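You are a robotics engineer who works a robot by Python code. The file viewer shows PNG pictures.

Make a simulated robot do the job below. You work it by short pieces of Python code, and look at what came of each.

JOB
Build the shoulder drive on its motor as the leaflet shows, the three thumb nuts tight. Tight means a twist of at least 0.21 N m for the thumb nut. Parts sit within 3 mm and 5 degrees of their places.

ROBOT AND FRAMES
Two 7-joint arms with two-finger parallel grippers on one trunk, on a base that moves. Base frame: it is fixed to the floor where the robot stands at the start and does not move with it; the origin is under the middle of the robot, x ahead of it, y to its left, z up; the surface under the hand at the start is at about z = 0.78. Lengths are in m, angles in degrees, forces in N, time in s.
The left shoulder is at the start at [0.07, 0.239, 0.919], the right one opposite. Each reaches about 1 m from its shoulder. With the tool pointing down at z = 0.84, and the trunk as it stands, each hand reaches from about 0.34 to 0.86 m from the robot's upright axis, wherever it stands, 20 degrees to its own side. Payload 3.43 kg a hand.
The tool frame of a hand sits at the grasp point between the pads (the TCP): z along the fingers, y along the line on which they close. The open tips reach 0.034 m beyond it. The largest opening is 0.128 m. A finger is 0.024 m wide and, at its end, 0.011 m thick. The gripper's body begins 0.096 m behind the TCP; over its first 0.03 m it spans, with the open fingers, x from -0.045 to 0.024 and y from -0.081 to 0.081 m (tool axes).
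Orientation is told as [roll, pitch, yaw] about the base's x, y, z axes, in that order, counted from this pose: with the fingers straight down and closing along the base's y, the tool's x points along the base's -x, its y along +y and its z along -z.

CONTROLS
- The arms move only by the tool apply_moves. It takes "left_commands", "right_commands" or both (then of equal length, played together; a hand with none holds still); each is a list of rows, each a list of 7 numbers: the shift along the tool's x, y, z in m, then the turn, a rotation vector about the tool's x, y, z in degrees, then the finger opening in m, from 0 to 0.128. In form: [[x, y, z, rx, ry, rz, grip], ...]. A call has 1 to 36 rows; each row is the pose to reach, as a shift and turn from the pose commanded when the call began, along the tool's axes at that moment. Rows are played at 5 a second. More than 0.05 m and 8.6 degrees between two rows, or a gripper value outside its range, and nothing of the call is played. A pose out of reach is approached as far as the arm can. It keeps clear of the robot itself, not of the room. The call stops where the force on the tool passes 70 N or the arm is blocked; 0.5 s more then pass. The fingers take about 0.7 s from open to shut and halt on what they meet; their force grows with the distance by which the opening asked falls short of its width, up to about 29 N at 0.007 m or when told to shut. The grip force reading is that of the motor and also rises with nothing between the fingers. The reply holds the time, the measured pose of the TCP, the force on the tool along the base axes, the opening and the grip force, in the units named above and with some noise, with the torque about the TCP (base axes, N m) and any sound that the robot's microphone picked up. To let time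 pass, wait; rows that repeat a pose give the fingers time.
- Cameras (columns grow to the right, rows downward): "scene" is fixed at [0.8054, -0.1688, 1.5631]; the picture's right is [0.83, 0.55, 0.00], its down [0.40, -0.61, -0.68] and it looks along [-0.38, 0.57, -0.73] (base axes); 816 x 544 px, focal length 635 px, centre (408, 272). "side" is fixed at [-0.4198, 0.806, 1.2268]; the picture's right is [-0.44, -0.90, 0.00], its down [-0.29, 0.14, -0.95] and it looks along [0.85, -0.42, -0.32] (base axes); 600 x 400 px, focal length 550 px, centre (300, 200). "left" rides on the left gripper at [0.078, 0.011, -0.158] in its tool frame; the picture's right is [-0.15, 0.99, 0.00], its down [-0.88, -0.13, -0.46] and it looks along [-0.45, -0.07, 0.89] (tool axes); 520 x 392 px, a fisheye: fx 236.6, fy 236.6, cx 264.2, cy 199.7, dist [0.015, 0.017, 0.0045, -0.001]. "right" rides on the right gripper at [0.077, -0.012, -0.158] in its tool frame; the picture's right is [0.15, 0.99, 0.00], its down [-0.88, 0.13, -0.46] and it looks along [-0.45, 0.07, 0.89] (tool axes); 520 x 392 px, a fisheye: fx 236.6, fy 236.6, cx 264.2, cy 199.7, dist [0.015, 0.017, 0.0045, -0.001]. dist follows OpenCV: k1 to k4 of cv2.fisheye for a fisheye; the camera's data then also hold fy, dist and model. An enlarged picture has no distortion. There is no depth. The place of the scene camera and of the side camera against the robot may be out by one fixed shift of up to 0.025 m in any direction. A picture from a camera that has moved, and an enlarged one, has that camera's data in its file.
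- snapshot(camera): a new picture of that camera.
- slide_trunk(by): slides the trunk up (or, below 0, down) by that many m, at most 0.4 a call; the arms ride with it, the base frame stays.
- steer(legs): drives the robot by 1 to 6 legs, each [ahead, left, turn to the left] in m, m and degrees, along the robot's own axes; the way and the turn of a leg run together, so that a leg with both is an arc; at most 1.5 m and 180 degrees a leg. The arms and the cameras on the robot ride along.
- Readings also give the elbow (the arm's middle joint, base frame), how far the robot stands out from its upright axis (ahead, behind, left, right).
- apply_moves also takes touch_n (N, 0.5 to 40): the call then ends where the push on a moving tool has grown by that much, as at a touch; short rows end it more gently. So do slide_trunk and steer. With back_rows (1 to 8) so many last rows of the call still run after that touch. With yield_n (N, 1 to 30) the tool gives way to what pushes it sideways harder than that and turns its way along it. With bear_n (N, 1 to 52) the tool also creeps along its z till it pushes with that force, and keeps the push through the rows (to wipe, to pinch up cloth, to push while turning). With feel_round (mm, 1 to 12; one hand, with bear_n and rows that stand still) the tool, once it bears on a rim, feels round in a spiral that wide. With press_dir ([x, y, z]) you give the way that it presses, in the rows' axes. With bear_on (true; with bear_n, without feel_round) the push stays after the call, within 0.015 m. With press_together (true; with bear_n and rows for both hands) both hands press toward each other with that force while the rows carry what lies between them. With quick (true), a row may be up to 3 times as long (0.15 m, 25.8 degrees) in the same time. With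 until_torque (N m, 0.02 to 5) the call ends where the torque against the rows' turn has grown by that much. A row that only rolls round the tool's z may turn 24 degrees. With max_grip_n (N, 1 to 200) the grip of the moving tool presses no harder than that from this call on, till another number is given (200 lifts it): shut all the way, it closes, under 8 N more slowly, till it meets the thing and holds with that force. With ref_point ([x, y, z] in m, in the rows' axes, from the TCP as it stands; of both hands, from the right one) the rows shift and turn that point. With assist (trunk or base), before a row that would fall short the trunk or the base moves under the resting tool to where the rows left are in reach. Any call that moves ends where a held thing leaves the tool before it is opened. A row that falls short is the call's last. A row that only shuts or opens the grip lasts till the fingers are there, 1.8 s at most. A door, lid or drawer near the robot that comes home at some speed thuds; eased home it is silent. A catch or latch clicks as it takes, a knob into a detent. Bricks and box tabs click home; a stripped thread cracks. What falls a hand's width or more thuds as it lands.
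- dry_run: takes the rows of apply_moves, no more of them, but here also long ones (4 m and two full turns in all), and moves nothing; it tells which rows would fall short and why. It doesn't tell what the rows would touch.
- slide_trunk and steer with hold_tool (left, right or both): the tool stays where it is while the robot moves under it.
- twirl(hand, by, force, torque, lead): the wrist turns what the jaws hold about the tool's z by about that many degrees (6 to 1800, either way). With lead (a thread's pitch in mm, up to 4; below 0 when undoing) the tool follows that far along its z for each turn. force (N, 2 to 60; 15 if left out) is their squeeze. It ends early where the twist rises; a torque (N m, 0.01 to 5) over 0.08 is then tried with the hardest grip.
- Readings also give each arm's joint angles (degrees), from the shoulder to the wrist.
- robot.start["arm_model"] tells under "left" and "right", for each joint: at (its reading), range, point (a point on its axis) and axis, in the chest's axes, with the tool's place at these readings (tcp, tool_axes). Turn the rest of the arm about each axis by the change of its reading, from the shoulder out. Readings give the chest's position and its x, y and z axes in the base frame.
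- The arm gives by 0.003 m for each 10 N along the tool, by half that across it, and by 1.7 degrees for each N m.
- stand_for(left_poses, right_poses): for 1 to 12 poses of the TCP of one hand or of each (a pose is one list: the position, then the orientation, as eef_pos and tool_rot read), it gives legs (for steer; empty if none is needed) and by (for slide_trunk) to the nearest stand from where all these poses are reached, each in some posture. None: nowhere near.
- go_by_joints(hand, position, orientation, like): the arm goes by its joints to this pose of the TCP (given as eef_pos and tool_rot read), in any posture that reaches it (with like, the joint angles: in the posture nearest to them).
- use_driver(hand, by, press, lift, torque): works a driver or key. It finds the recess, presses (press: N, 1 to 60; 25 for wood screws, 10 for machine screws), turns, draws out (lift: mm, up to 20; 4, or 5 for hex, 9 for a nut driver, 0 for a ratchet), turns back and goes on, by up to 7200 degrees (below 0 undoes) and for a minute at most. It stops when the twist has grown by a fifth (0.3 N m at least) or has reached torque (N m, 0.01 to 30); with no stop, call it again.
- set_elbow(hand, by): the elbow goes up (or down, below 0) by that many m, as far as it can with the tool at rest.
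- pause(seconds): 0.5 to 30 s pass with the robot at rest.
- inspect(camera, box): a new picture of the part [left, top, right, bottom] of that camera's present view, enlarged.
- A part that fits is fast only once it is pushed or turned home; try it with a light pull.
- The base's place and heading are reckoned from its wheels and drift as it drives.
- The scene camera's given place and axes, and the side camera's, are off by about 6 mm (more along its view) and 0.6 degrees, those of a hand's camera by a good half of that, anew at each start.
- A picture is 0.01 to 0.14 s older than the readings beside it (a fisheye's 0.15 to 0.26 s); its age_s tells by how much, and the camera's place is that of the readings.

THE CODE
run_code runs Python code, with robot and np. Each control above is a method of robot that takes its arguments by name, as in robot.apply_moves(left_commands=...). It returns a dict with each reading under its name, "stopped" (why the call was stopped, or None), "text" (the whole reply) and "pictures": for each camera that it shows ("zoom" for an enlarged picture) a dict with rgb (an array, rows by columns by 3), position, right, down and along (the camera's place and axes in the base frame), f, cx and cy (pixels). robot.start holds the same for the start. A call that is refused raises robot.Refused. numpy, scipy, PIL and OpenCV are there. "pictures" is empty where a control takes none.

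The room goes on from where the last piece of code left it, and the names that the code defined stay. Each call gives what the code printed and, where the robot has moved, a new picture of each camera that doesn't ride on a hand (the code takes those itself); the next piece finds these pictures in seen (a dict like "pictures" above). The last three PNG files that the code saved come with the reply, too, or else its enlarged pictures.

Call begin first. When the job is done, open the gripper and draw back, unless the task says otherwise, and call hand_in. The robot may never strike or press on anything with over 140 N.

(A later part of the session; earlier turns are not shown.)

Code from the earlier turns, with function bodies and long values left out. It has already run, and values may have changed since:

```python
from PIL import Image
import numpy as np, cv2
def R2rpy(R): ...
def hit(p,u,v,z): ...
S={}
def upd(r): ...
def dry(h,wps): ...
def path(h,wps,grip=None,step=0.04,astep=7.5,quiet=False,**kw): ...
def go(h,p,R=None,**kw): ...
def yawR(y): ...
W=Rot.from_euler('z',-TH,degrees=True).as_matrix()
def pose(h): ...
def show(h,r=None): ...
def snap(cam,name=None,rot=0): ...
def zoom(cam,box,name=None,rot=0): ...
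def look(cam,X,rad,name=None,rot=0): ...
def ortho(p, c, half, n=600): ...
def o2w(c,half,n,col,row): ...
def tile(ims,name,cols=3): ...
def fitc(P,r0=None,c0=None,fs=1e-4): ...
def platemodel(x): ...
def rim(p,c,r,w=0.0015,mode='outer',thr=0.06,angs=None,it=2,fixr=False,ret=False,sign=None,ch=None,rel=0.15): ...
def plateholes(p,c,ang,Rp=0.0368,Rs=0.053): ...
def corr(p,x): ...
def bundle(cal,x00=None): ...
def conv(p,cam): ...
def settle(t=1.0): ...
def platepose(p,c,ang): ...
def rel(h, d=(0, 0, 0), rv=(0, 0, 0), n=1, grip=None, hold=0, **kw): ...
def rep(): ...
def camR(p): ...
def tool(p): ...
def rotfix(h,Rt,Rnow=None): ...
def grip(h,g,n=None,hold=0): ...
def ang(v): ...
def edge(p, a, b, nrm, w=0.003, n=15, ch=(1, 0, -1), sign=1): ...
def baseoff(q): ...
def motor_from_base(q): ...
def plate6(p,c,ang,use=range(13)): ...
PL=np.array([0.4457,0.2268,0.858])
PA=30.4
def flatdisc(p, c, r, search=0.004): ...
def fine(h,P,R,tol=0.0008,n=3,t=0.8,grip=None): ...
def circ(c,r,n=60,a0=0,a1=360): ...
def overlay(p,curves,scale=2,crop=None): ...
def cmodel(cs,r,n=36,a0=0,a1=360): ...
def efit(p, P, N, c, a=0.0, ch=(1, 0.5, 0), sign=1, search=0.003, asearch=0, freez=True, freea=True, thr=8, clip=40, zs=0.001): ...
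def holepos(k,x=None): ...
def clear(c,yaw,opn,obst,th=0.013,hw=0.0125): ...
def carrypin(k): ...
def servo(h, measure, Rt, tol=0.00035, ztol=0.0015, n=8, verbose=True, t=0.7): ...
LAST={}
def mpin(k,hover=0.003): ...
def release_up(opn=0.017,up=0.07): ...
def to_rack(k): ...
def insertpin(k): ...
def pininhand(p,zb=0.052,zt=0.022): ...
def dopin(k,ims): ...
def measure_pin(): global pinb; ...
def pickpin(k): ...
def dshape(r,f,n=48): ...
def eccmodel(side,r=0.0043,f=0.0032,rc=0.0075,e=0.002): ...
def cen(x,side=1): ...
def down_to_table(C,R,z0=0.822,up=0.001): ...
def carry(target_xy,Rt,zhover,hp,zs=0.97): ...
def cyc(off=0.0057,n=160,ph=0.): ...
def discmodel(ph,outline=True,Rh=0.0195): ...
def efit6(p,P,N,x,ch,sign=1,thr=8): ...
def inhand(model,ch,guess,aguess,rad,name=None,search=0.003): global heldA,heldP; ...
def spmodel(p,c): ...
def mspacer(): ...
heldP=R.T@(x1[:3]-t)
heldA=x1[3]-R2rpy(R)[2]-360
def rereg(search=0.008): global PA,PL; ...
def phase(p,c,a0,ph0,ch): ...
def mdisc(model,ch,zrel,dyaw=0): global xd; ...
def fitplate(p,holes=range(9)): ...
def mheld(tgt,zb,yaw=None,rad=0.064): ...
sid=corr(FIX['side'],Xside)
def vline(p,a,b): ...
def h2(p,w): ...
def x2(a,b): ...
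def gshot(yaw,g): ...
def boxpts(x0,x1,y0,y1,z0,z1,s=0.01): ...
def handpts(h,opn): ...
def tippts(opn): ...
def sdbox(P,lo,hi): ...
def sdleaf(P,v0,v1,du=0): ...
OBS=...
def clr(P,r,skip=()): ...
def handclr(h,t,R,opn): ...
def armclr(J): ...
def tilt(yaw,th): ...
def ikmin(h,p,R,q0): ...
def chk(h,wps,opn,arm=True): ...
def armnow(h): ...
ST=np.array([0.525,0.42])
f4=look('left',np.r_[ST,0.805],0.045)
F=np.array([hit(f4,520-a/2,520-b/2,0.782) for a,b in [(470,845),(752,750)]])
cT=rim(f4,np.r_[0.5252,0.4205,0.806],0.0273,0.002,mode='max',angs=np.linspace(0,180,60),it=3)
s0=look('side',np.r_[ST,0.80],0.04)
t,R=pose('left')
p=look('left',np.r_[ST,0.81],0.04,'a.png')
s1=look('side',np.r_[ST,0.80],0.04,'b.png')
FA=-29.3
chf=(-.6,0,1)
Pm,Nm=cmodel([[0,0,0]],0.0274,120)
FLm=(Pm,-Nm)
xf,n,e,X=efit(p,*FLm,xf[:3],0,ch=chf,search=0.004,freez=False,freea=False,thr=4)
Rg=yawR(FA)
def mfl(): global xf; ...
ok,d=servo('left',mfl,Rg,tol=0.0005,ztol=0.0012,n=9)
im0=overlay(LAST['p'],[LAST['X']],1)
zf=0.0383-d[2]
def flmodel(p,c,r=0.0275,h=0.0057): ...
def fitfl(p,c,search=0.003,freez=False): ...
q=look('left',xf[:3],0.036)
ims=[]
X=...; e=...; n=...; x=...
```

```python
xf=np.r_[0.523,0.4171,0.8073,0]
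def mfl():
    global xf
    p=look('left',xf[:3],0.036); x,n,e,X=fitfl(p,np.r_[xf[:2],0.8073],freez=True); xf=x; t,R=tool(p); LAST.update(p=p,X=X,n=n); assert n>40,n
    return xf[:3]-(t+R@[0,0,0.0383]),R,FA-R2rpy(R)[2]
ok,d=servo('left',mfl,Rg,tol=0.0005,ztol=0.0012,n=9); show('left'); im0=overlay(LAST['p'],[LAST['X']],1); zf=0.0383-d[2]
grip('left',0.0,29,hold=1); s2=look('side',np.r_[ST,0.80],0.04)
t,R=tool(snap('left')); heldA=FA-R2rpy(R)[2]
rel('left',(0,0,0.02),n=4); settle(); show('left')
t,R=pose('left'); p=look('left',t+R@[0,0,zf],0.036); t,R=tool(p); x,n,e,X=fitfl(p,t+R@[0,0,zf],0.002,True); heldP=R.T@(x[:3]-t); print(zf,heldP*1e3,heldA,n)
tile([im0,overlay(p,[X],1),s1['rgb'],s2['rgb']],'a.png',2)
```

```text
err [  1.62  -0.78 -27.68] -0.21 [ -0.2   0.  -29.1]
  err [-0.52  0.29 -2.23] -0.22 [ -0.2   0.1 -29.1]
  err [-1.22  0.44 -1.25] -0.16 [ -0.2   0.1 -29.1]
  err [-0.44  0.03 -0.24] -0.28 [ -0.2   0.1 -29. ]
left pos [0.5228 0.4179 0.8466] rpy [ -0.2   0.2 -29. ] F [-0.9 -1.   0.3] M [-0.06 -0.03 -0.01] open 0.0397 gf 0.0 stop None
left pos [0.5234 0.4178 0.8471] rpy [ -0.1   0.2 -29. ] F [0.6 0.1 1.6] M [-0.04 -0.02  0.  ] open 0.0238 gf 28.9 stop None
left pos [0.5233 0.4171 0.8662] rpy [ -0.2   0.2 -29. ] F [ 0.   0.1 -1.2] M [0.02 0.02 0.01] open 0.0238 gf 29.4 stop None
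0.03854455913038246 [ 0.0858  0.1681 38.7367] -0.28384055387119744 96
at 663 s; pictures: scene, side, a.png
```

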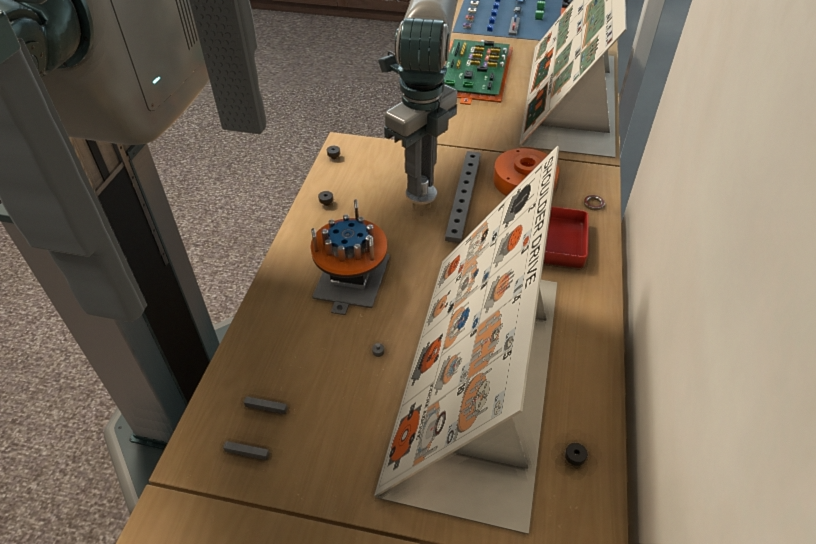

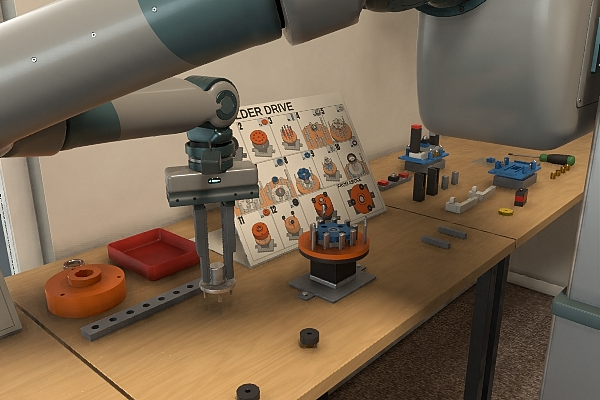

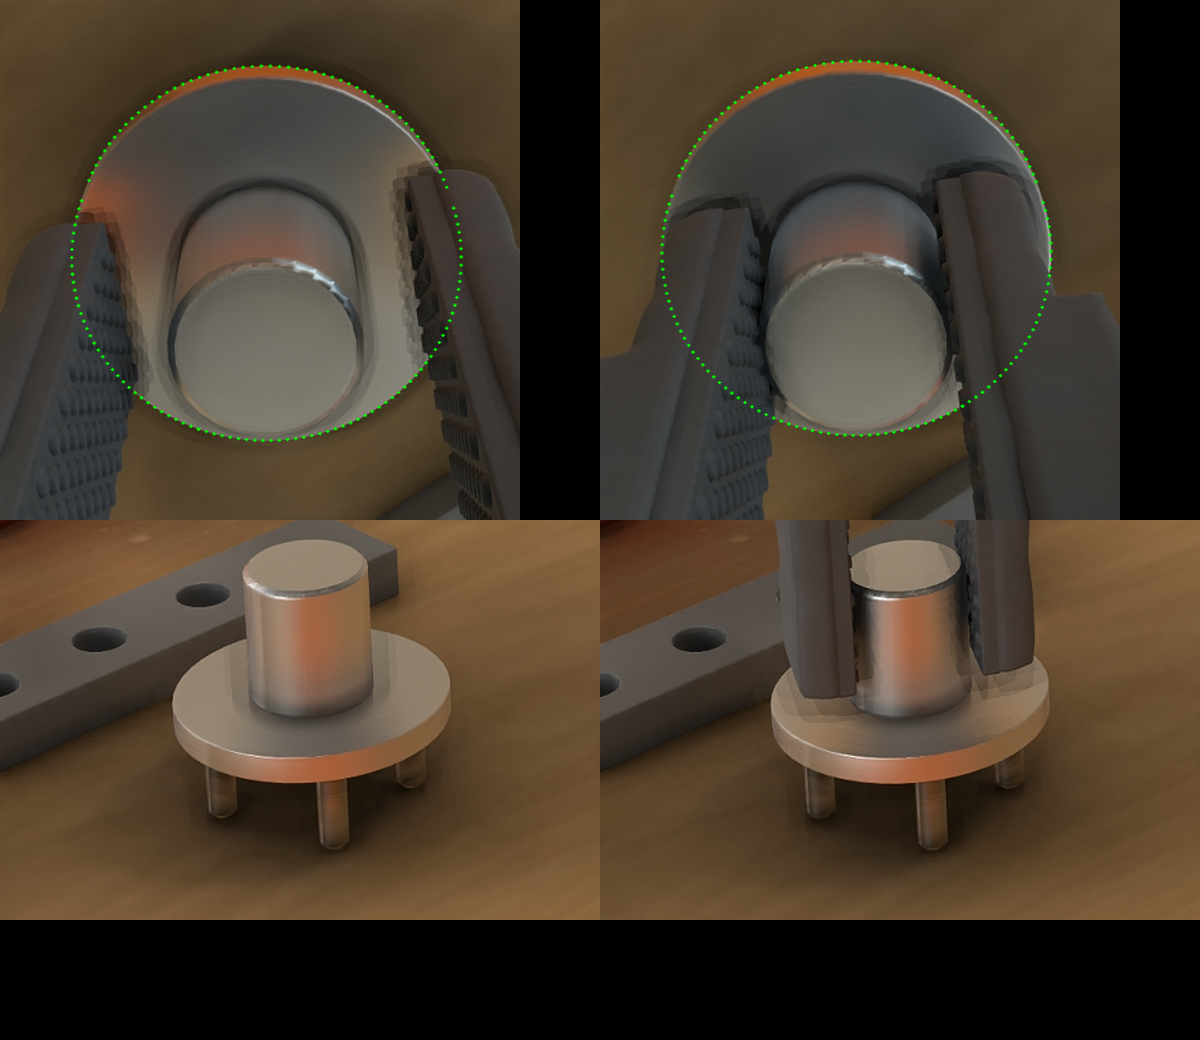

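```python
TF=np.array([-0.0001,0.0005]); Rt=yawR(0.3+(PA-30.4)-heldA)
p0,R=pose('left'); path('left',[([p0[0],p0[1]-0.03,0.95],R),([0.52,0.35,0.99],R)],step=0.03)
carry(PL[:2]+TF,Rt,0.858+0.0473+0.012,heldP,zs=0.99); armnow('left')
ok,d=servo('left',mheld(TF,0.0478,0.3),Rt,tol=0.00035,n=10)
Image.fromarray(overlay(LAST['p'],[LAST['X']],1)).save('a.png'); print(ok,LAST['n'],LAST['x'])
tile([look('side',PL+[0,0,0.028],0.04)['rgb'],look('scene',PL+[0,0,0.028],0.04)['rgb']],'c.png')
```

```text
left pos [0.5194 0.3493 0.9883] rpy [ -0.2   0.2 -29. ] F [-0.   0.4 -0.6] M [0.01 0.03 0.02] open 0.0238 gf 28.8 stop None
left pos [0.4477 0.2273 0.9568] rpy [ 0.2 -0.3  0.2] F [-0.1 -0.7 -0.9] M [-0.03 -0.02  0.01] open 0.0238 gf 29.2 stop None
  joints [74.1, 13.5, -94.1, 136.8, 73.3, -96.3, 123.3] elbow [0.599 0.529 1.168] arm clear (np.float64(0.1316149430154357), 'leaf2') hand clear (np.float64(0.0023509315456101687), 'motor')
  err [ -0.41  -0.87 -12.24] 0.0 [ 0.1 -0.3  0.3]
  err [ 0.12  0.35 -1.8 ] 0.09 [ 0.1 -0.3  0.2]
  err [ 0.9  -0.04 -0.48] 0.14 [ 0.  -0.3  0.1]
  err [-0.02  0.05 -0.33] 0.08 [ 0.1 -0.3  0.2]
True 99 [ 0.4465  0.2277  0.8585 30.2446]
at 673 s; pictures: scene, side, a.png, c.png
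```

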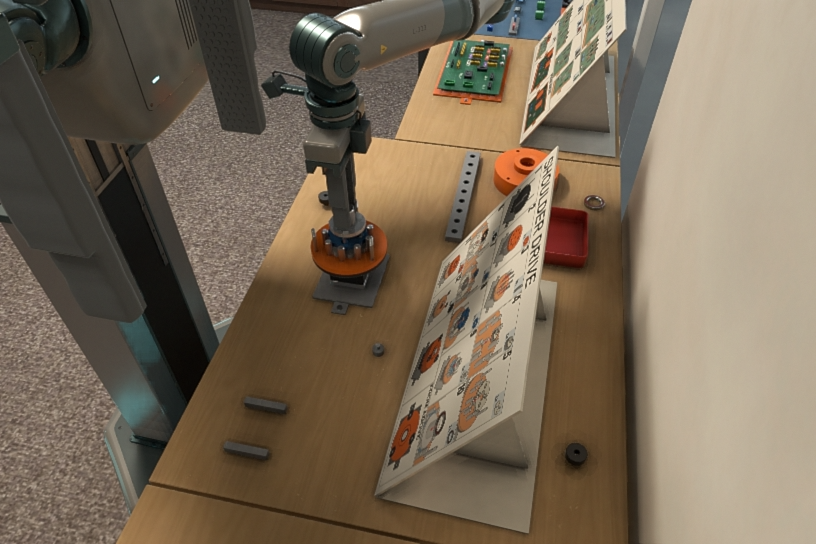

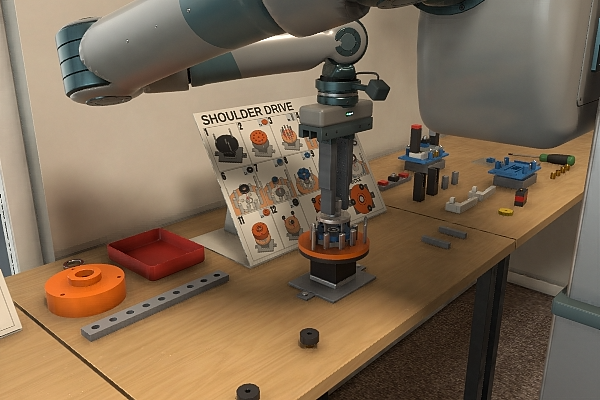

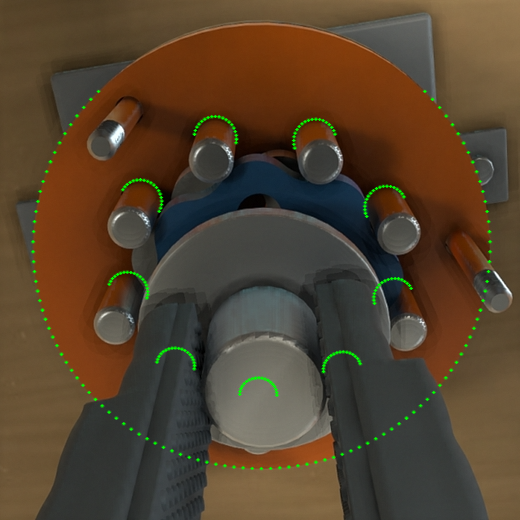

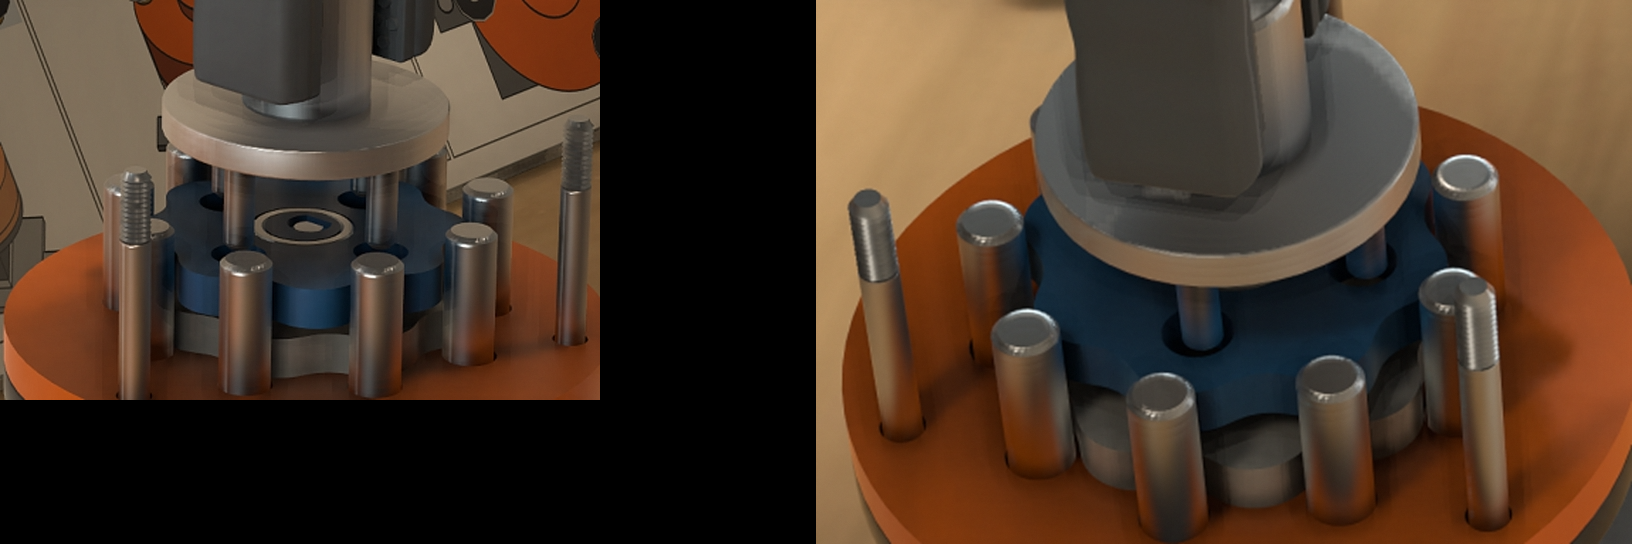

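```python
r=rel('left',(0,0,-0.028),n=20,touch_n=5,yield_n=2); show('left'); settle(0.5)
d=mheld(TF,0.0258,0.3)(); print(d[0]*1e3,d[2])
tile([look('side',PL+[0,0,0.028],0.04)['rgb'],look('scene',PL+[0,0,0.028],0.04)['rgb']],'c.png')
```

```text
left pos [0.4455 0.2265 0.9256] rpy [ 0.2 -0.3  0.2] F [ 0.3 -0.6 -1.2] M [-0.01  0.   -0.01] open 0.0238 gf 28.8 stop stopped in row 17 (left hand): the force on the tool changed by as much as was asked; the commanded pose now lies on the row's line, as far along as the tool got
[-0.1265  0.7611 -3.2468] 0.08591515012451426
at 677 s; pictures: scene, side, c.png
```

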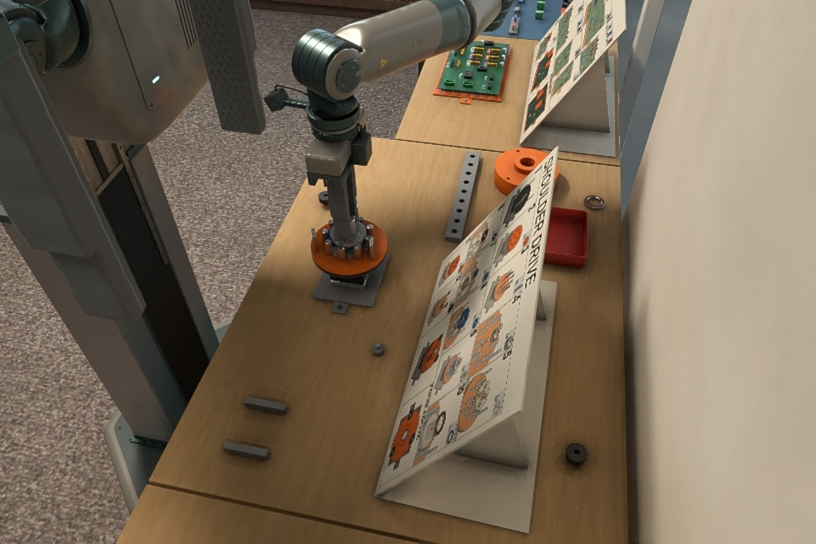

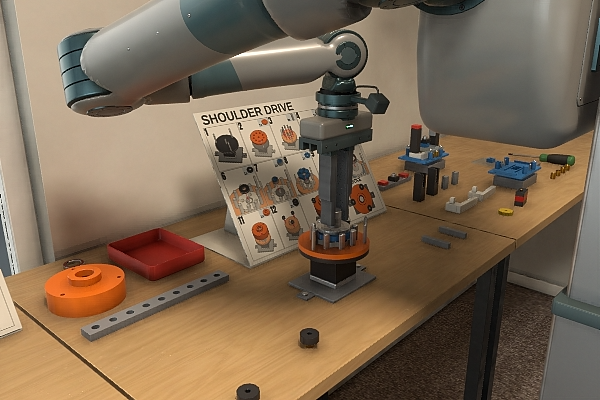

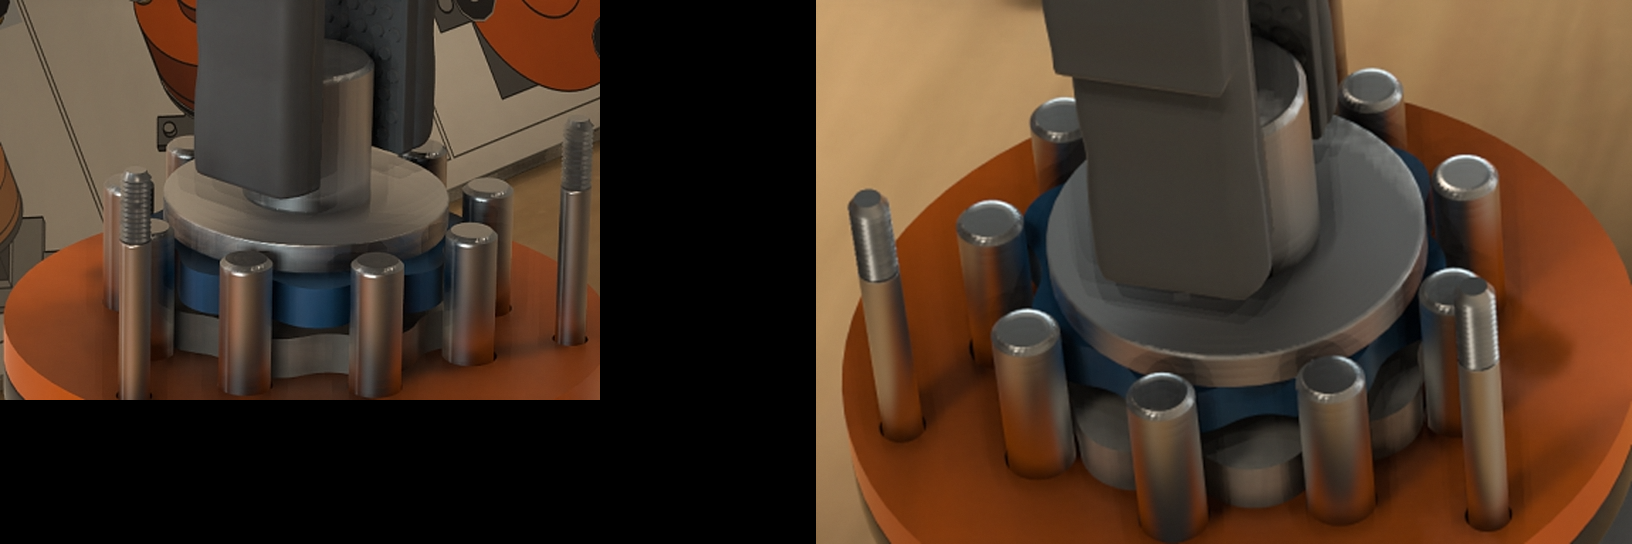

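```python
rel('left',(0,0.0007,0.0005)); settle(0.6); d=mheld(TF,0.0258,0.3)(); print(d[0]*1e3); show('left')
r=rel('left',(0,0,-0.009),n=9,touch_n=10,yield_n=2); show('left'); settle(0.5)
d=mheld(TF,0.0258,0.3)(); print(d[0]*1e3,d[2])
t,R=pose('left'); p=look('left',t+R@[0,0,zf],0.036); t,R=tool(p); x,n,e,X=fitfl(p,t+R@[0,0,zf],0.002,True); print(R.T@(x[:3]-t)*1e3,n)
look('side',PL+[0,0,0.02],0.03,'a.png')
zoom('side',[335,140,385,190],'b.png');
```

```text
[-0.3181  0.1223 -3.3461]
left pos [0.4456 0.2275 0.9258] rpy [ 0.2 -0.3  0.2] F [-0.9  0.2 -0.5] M [-0.04 -0.01 -0.03] open 0.0238 gf 28.8 stop None
left pos [0.4457 0.2273 0.9256] rpy [ 0.2 -0.3  0.2] F [-0.1  0.5  0.3] M [-0.01  0.07 -0.02] open 0.0238 gf 28.4 stop stopped in row 6 (left hand): the force on the tool changed by as much as was asked; the commanded pose now lies on the row's line, as far along as the tool got
[ 0.0613  0.4952 -3.0347] 0.03717298184399473
[ 0.0224  0.1025 38.7456] 97
at 681 s; pictures: scene, side, a.png, b.png
```

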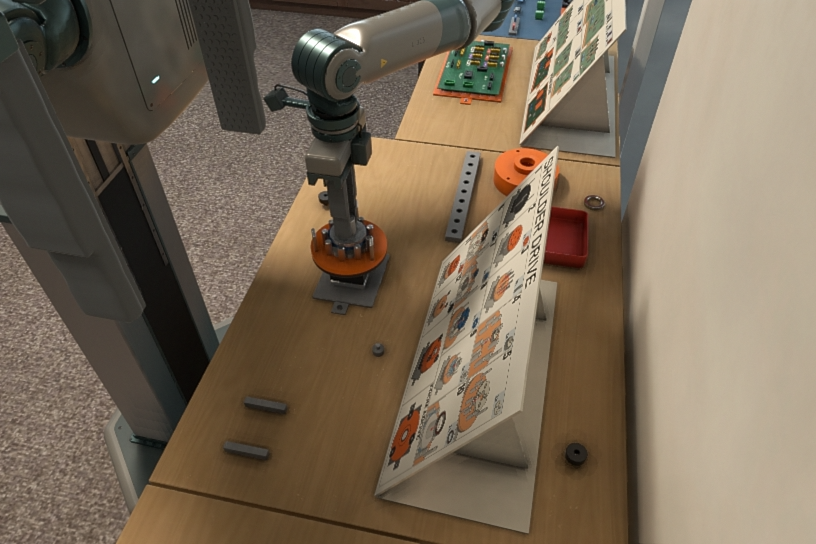

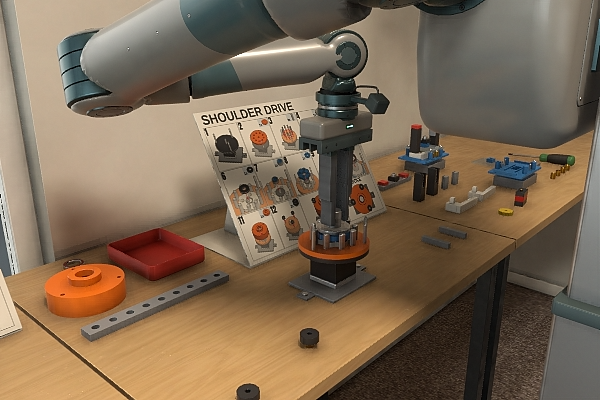

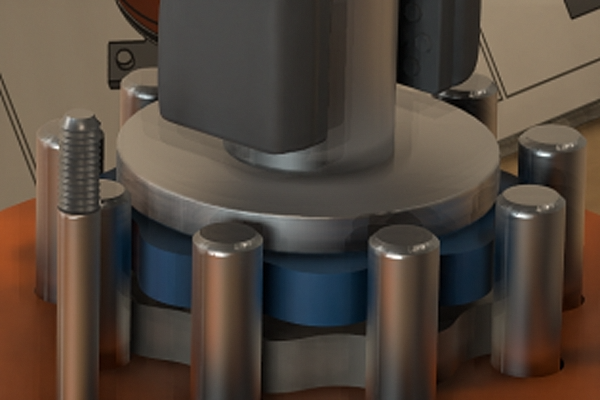

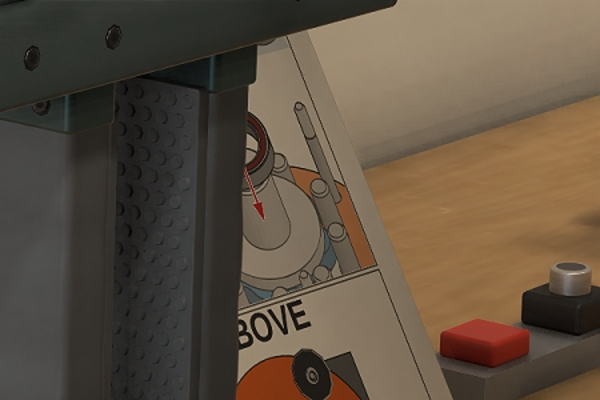

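```python
grip('left',0.036,hold=1); r=rel('left',(0,0,0.035),n=6,touch_n=5); assert not r['stopped']
go('left',[0.475,0.227,0.975],yawR(0),grip=0.1); settle()
pb=look('left',PL+[0,0,0.015],0.066); xpb,n,e,X=fitplate(pb); print(xpb,n)
x,n,e,X2=fitfl(pb,xpb[:3]+[0,0,0.027],0.002,True); print((x[:3]-xpb[:3])*1e3,n); TFL=x[:3]-xpb[:3]
tile([overlay(pb,[X,X2],1),look('side',PL+[0,0,0.028],0.04)['rgb']],'a.png')
Pr=np.array([0.834,0.513,0.785]); Rr=tilt(-45,20)
for y,th in [(-45,20),(-50,25),(-40,15),(-60,25),(-70,30),(-30,15),(40,15),(0,10)]:
    R_=tilt(y,th); t_=Pr-R_@[0,0,0.030]; print(y,th,handclr('left',t_,R_,0.048))
print(S['left_joint angles'],W@S['left_elbow'])
```

```text
left pos [0.4458 0.2271 0.9255] rpy [ 0.2 -0.2  0.2] F [-0.1  0.5  0.3] M [ 0.01  0.02 -0.01] open 0.036 gf 0.1 stop None
left pos [0.4744 0.2268 0.9743] rpy [-0.1 -0.1  0.2] F [-0.2  0.5 -0.2] M [0.01 0.01 0.02] open 0.0996 gf 0.0 stop None
[ 0.4469  0.228   0.8574 29.9802] 138
[ 0.2094  0.0876 29.498 ] 136
-45 20 (np.float64(0.012823560324047412), 'tray')
-50 25 (np.float64(0.014493493118261036), 'tray')
-40 15 (np.float64(0.01149036136444559), 'tray')
-60 25 (np.float64(0.014159724120168159), 'leaf2')
-70 30 (np.float64(0.010287638993722842), 'leaf2')
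-30 15 (np.float64(0.009605044155270914), 'tray')
40 15 (np.float64(0.009884074943859641), 'tray')
0 10 (np.float64(0.007097418705973186), 'tray')
[76.1, 15.2, -91.0, 133.8, 76.7, -95.9, 118.3] [0.5969 0.5414 1.1867]
at 685 s; pictures: scene, side, a.png
```

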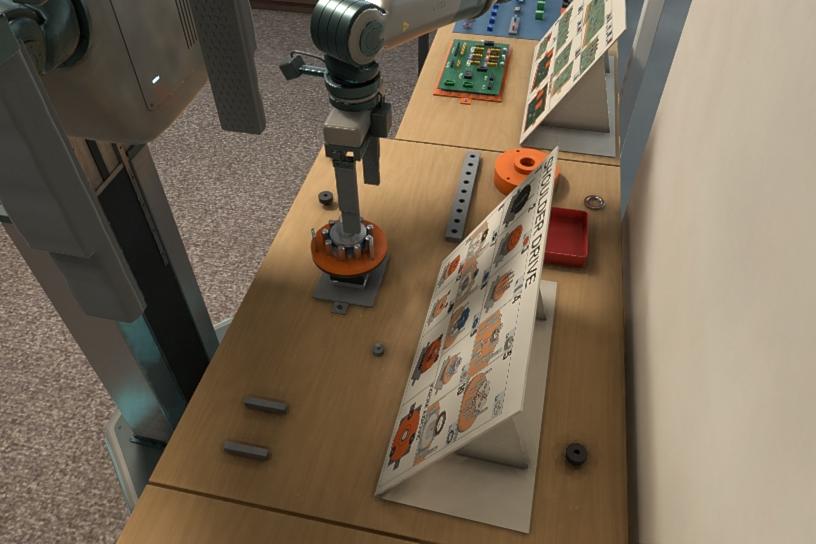

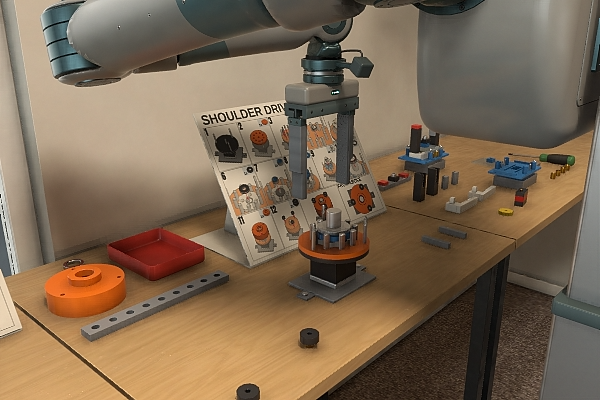

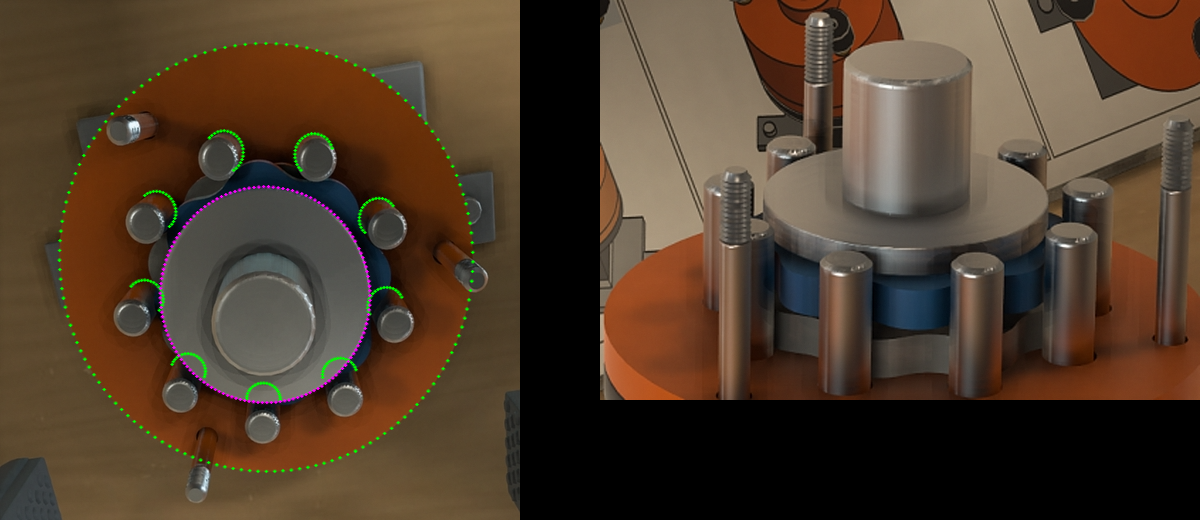

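```python
path('left',[([0.49,0.25,1.02],yawR(0)),([0.60,0.45,1.0],yawR(-10))],grip=0.06); 
r=upd(robot.set_elbow(hand='left',by=0.10)); armnow('left')
Rr=tilt(-15,11); Pr=np.array([0.834,0.513,0.785]); t_=Pr-Rr@[0,0,0.030]
wp=[([0.76,0.51,0.94],Rr),(t_+[-0.012,0,0.06],Rr),(t_,Rr)]; chk('left',wp,0.05); dry('left',wp)
```

```text
left pos [0.5996 0.4508 1.0002] rpy [ -0.1  -0.1 -10.3] F [ 0.5 -0.5  0.1] M [ 0.02  0.02 -0.01] open 0.0595 gf 0.1 stop None
  joints [101.7, 48.2, -114.8, 127.2, 86.2, -72.4, 68.0] elbow [0.497 0.759 1.342] arm clear (np.float64(0.19056776010936022), 'leaf') hand clear (np.float64(0.13779062633535727), 'leaf')
[0.76 0.51 0.94] hand 0.074 leaf2 arm 0.097 leaf2 [  94.   47. -115.  101.   81.  -59.   42.] elbow [0.5  0.75 1.3 ] miss 0.0
[0.8165 0.5145 0.8744] hand 0.03 tray arm 0.069 wall [  87.   41. -115.   84.   84.  -54.   33.] elbow [0.54 0.71 1.26] miss 0.0
[0.8285 0.5145 0.8144] hand 0.008 tray arm 0.046 leaf2 [  81.   37. -115.   76.   84.  -49.   30.] elbow [0.55 0.69 1.22] miss 0.0
every row is in reach
at 689 s; pictures: scene, side
```

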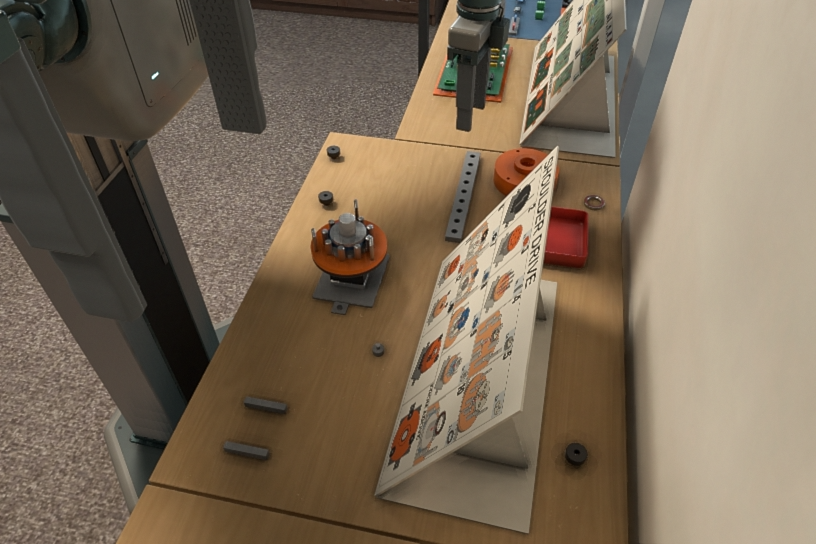

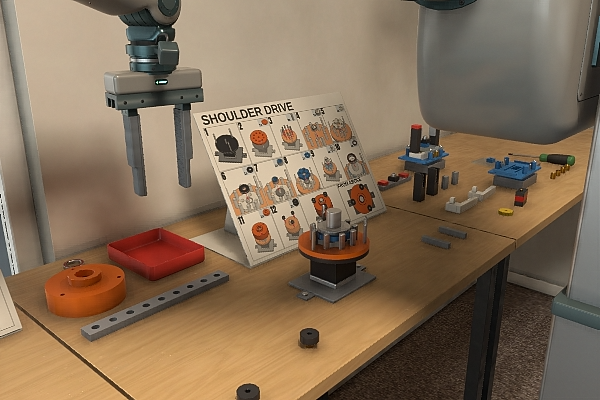

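```python
go('left',[0.70,0.55,0.95],yawR(0),grip=0.1); settle(); armnow('left')
h1=look('left',[0.695,0.572,0.812],0.072,'c.png')
path('left',[([0.76,0.51,0.94],Rr),(t_+[-0.012,0,0.06],Rr)],grip=0.052,step=0.02,touch_n=5); settle(); armnow('left')
g1=look('left',[0.834,0.513,0.788],0.06); Image.fromarray(ortho(g1,[0.834,0.505,0.788],0.06,800)).save('a.png'); snap('left','b.png');
```

```text
left pos [0.6983 0.5515 0.9484] rpy [-0.2  0.3 -0.1] F [ 0.3 -1.   0.9] M [0.02 0.05 0.01] open 0.0996 gf 0.0 stop None
  joints [96.0, 52.1, -115.9, 104.8, 88.2, -68.5, 52.2] elbow [0.478 0.778 1.314] arm clear (np.float64(0.10342220581995548), 'leaf2') hand clear (np.float64(0.040208930143405874), 'leaf2')
left pos [0.8196 0.5141 0.8753] rpy [  0.3 -10.8 -15.1] F [0.9 0.1 0.5] M [ 0.    0.01 -0.04] open 0.0517 gf 0.0 stop None
  joints [84.9, 40.7, -112.4, 84.1, 81.6, -54.7, 33.2] elbow [0.532 0.715 1.257] arm clear (np.float64(0.06873278198432901), 'wall') hand clear (np.float64(0.030286557612562527), 'tray')
at 700 s; pictures: scene, side, c.png, a.png, b.png
```

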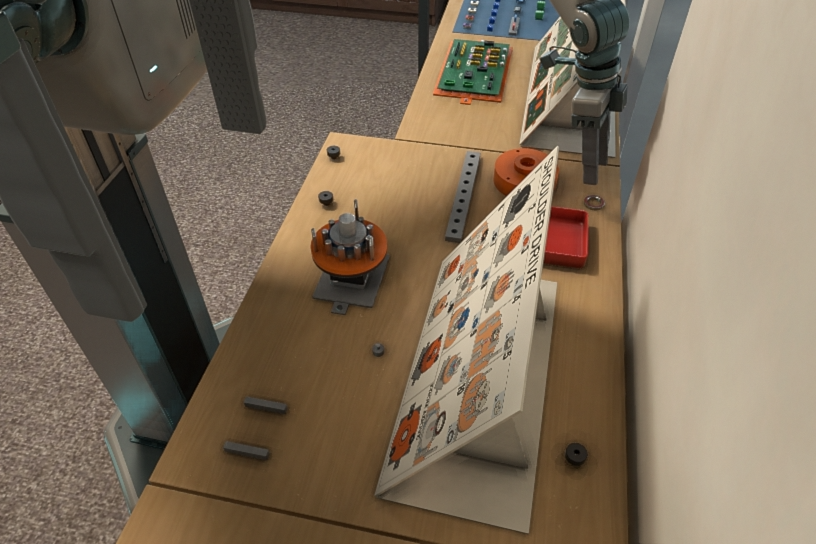

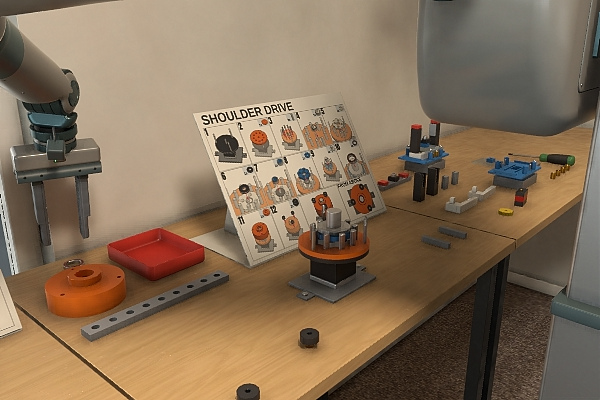

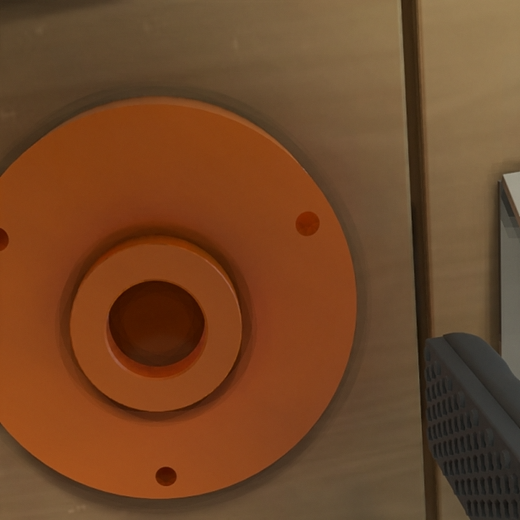

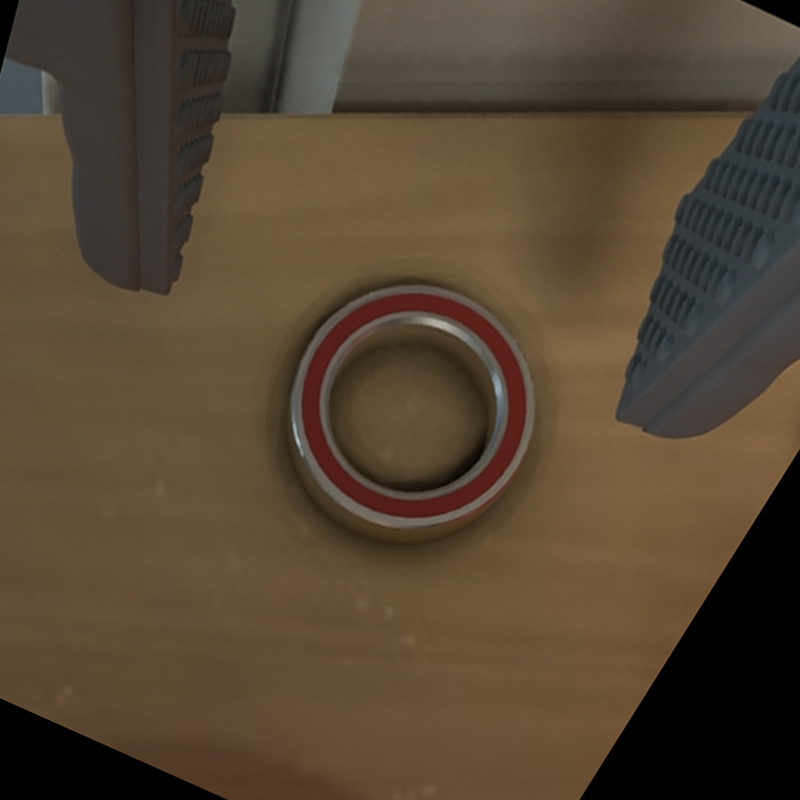

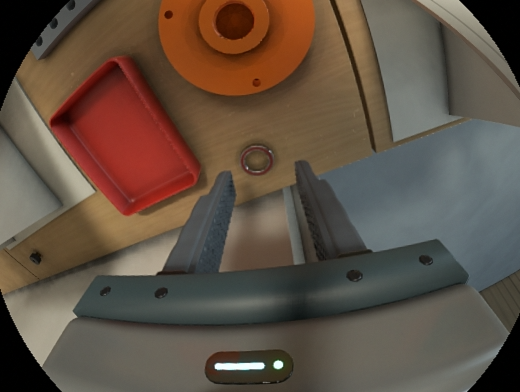

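```python
pl=snap('left'); print([hit(pl,*w,0.806) for w in [(201,178),(127,215),(50,122),(122,57)]])
OBS['tray']=lambda P:sdbox(P,[0.70,0.315,0.7],[0.84,0.445,0.812])
chr_=(1,-1,-.3); c0=o2w([0.834,0.505,0.788],0.06,800,414,405)
a=rim(g1,c0,0.0168,0.001,mode='max',sign=-1,ch=chr_); b_=rim(g1,c0,0.0143,0.001,mode='max',sign=1,ch=chr_); print(a,b_)
P1,N1=cmodel([[0,0,0]],a[1],80); P2,N2=cmodel([[0,0,0]],b_[1],70); RGm=(np.r_[P1,P2],np.r_[-N1,N2]); xr=np.r_[a[0],0]
Rr=tilt(-3,6); t_=xr[:3]-Rr@[0,0,0.029]
chk('left',[(t_+[-0.003,0,0.02],Rr),(t_,Rr)],0.052,arm=False)
path('left',[(t_+[-0.003,0,0.02],Rr)],step=0.015,touch_n=4); settle()
def mring(zrel):
    def f():
        global xr
        p=look('left',xr[:3],0.03); xr,n,e,X=efit(p,*RGm,np.r_[xr[:2],0.788],0,ch=chr_,search=0.004,freez=False,freea=False,thr=4); t,R=tool(p); LAST.update(p=p,X=X,n=n); assert n>60,n
        return xr[:3]-(t+R@[0,0,zrel]),R,None
    return f
ok,d=servo('left',mring(0.036),Rr,tol=0.001,ztol=0.0015,n=4)
r=rel('left',(0.0008,0,-0.013),n=9,touch_n=3); show('left'); zt=pose('left')[0][2]; settle(0.5)
print(mring(0.027)()[0]*1e3); im0=overlay(LAST['p'],[LAST['X']],1)
t,R=tool(LAST['p']); print(R.T@(xr[:3]-t))
tile([im0,look('scene',xr[:3],0.05)['rgb']],'a.png'); armnow('left')
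```

```text
[array([0.8167, 0.447 , 0.806 ]), array([0.8194, 0.3286, 0.806 ]), array([0.6737, 0.3261, 0.806 ]), array([0.6761, 0.4458, 0.806 ])]
(array([0.8332, 0.5029, 0.788 ]), np.float64(0.016865757111425336), np.float64(1.2045679843412926e-06)) (array([0.8332, 0.5029, 0.788 ]), np.float64(0.014189670724405471), np.float64(7.808757717482281e-06))
[0.8271 0.503  0.8368] hand 0.018 tray
[0.8301 0.503  0.8168] hand 0.016 tray
left pos [0.8268 0.5035 0.8352] rpy [-0.3 -5.8 -2.9] F [-0.2 -0.   0.2] M [ 0.02 -0.02 -0.02] open 0.0517 gf 0.1 stop None
  err [  2.27   0.01 -10.44] None [-0.4 -5.8 -2.9]
  err [ 0.66  0.02 -2.18] None [-0.4 -5.7 -3. ]
  err [-0.35 -0.31  0.28] None [ 0.3 -6.1 -2.9]
left pos [0.8306 0.5017 0.8146] rpy [ 0.2 -6.1 -3. ] F [0.5 0.  1.2] M [-0.06 -0.06  0.  ] open 0.0517 gf 0.0 stop stopped in row 9 (left hand): the force on the tool changed by as much as was asked; the commanded pose now lies on the row's line, as far along as the tool got
[ 0.656  -0.0455 -0.6163]
[-0.0006 -0.      0.0277]
  joints [78.7, 33.5, -111.0, 72.0, 84.1, -56.5, 40.3] elbow [0.555 0.672 1.213] arm clear (np.float64(0.039249900373431165), 'wall') hand clear (np.float64(0.013887116704281803), 'tray')
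at 709 s; pictures: scene, side, a.png
```

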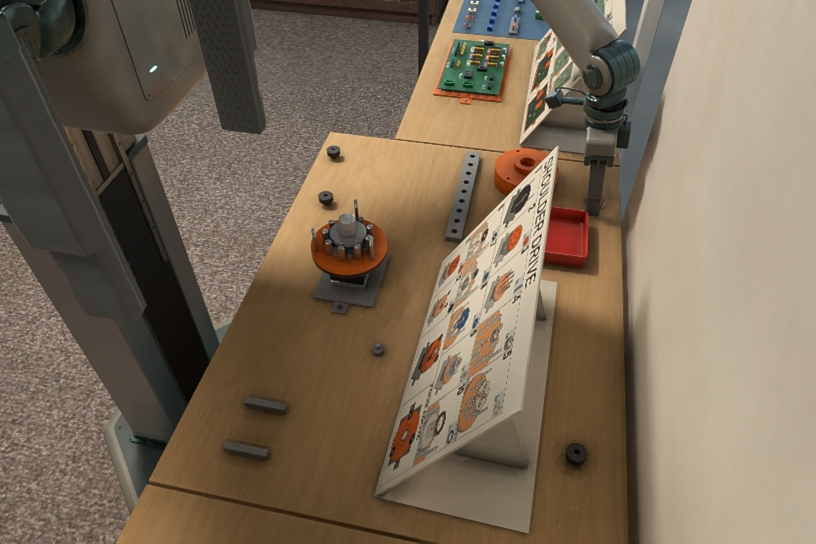

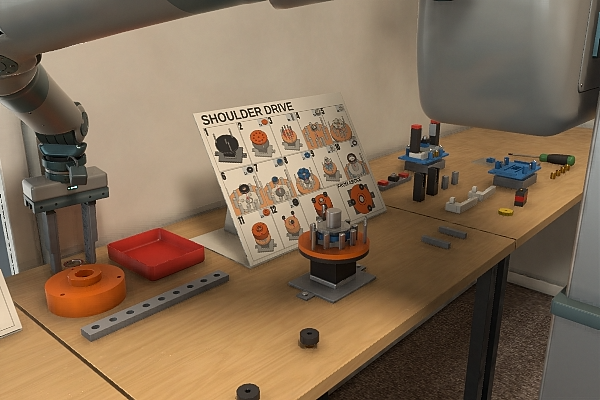

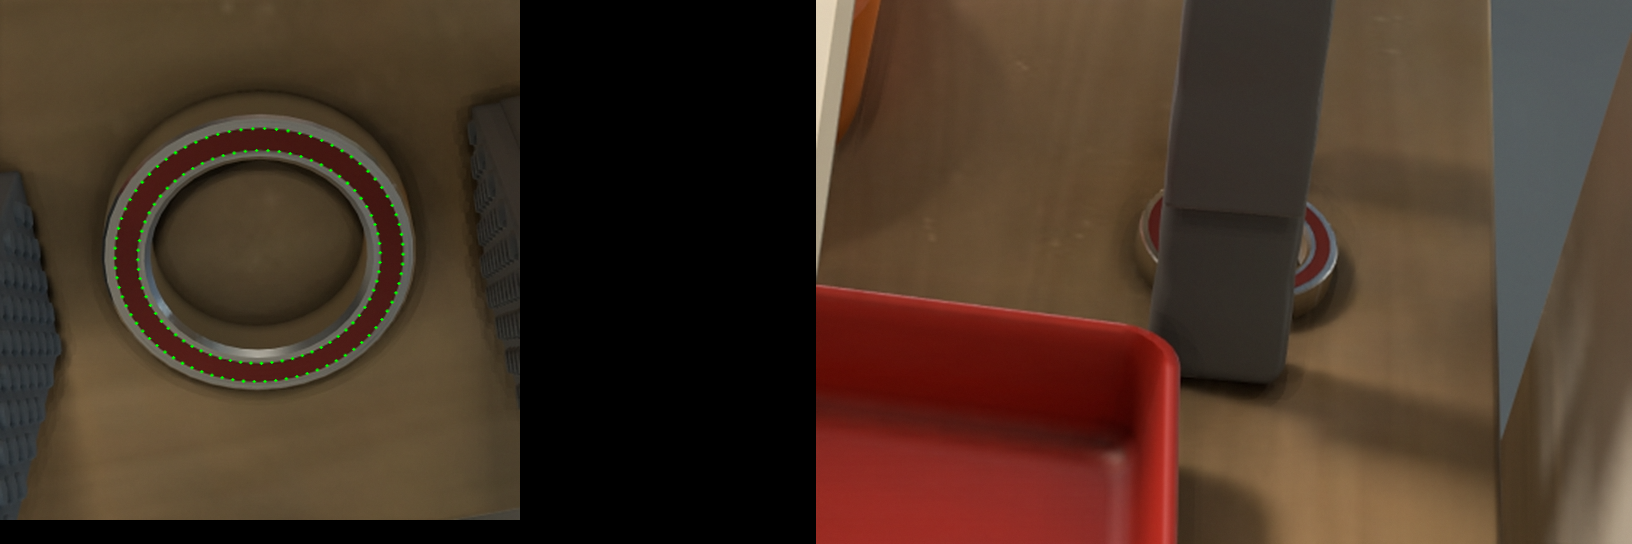

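```python
grip('left',0.0,20,hold=1); Rgrip=tool(snap('left'))[1]
t,R=pose('left'); path('left',[(t+[-0.004,0,0.025],R)],step=0.007); settle(0.6)
zr=0.0283
def ring_inhand(name=None):
    global heldP
    t,R=pose('left'); p=look('left',t+R@[0,0,zr],0.028); t,R=tool(p); c=t+R@[-0.0006,0,zr]
    x,n,e,X=efit(p,*RGm,c,0,ch=chr_,search=0.003,freez=False,freea=False,thr=4); x6,n6,X=efit6(p,*RGm,x,chr_,thr=4); heldP=R.T@(x[:3]-t); print(heldP*1e3,n,'6dof',R.T@(x6[:3]-t)*1e3,x6[4:],n6)
    if name: Image.fromarray(overlay(p,[X],1)).save(name)
ring_inhand('a.png')
wp=[([0.80,0.50,0.89],Rr),([0.70,0.47,0.97],Rr),([0.56,0.36,0.99],Rr)]; chk('left',wp,0.037)
path('left',wp,step=0.025); armnow('left')
```

```text
left pos [0.8314 0.5012 0.8155] rpy [ 0.4 -6.  -2.9] F [-0.1 -0.9 -0.3] M [0.03 0.01 0.  ] open 0.036 gf 17.5 stop None
left pos [0.8265 0.5016 0.8402] rpy [ 0.4 -6.  -2.9] F [-0.8  1.  -1. ] M [0.02 0.   0.02] open 0.036 gf 17.2 stop None
[-0.8065  0.0006 28.3212] 150 6dof [-9.6689 -1.2783 49.3279] [-0.008   0.0535] 150
[0.8  0.5  0.89] hand 0.027 tray arm 0.067 wall [  85.   39. -110.   85.   83.  -62.   46.] elbow [0.54 0.7  1.26] miss 0.0
[0.7  0.47 0.97] hand 0.044 housing arm 0.104 leaf2 [  93.   47. -110.  111.   80.  -70.   64.] elbow [0.51 0.75 1.31] miss 0.0
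[0.56 0.36 0.99] hand 0.068 motor arm 0.152 leaf [  93.   37. -108.  135.   74.  -77.   98.] elbow [0.56 0.69 1.31] miss 0.0
left pos [0.5607 0.3612 0.9911] rpy [ 0.  -5.9 -3. ] F [ 0.9 -0.   0.2] M [-0.01  0.    0.01] open 0.036 gf 17.6 stop None
  joints [90.3, 37.3, -105.7, 135.1, 72.8, -79.6, 97.2] elbow [0.553 0.693 1.298] arm clear (np.float64(0.19631072252446563), 'leaf2') hand clear (np.float64(0.06954876647628126), 'motor')
at 716 s; pictures: scene, side, a.png
```

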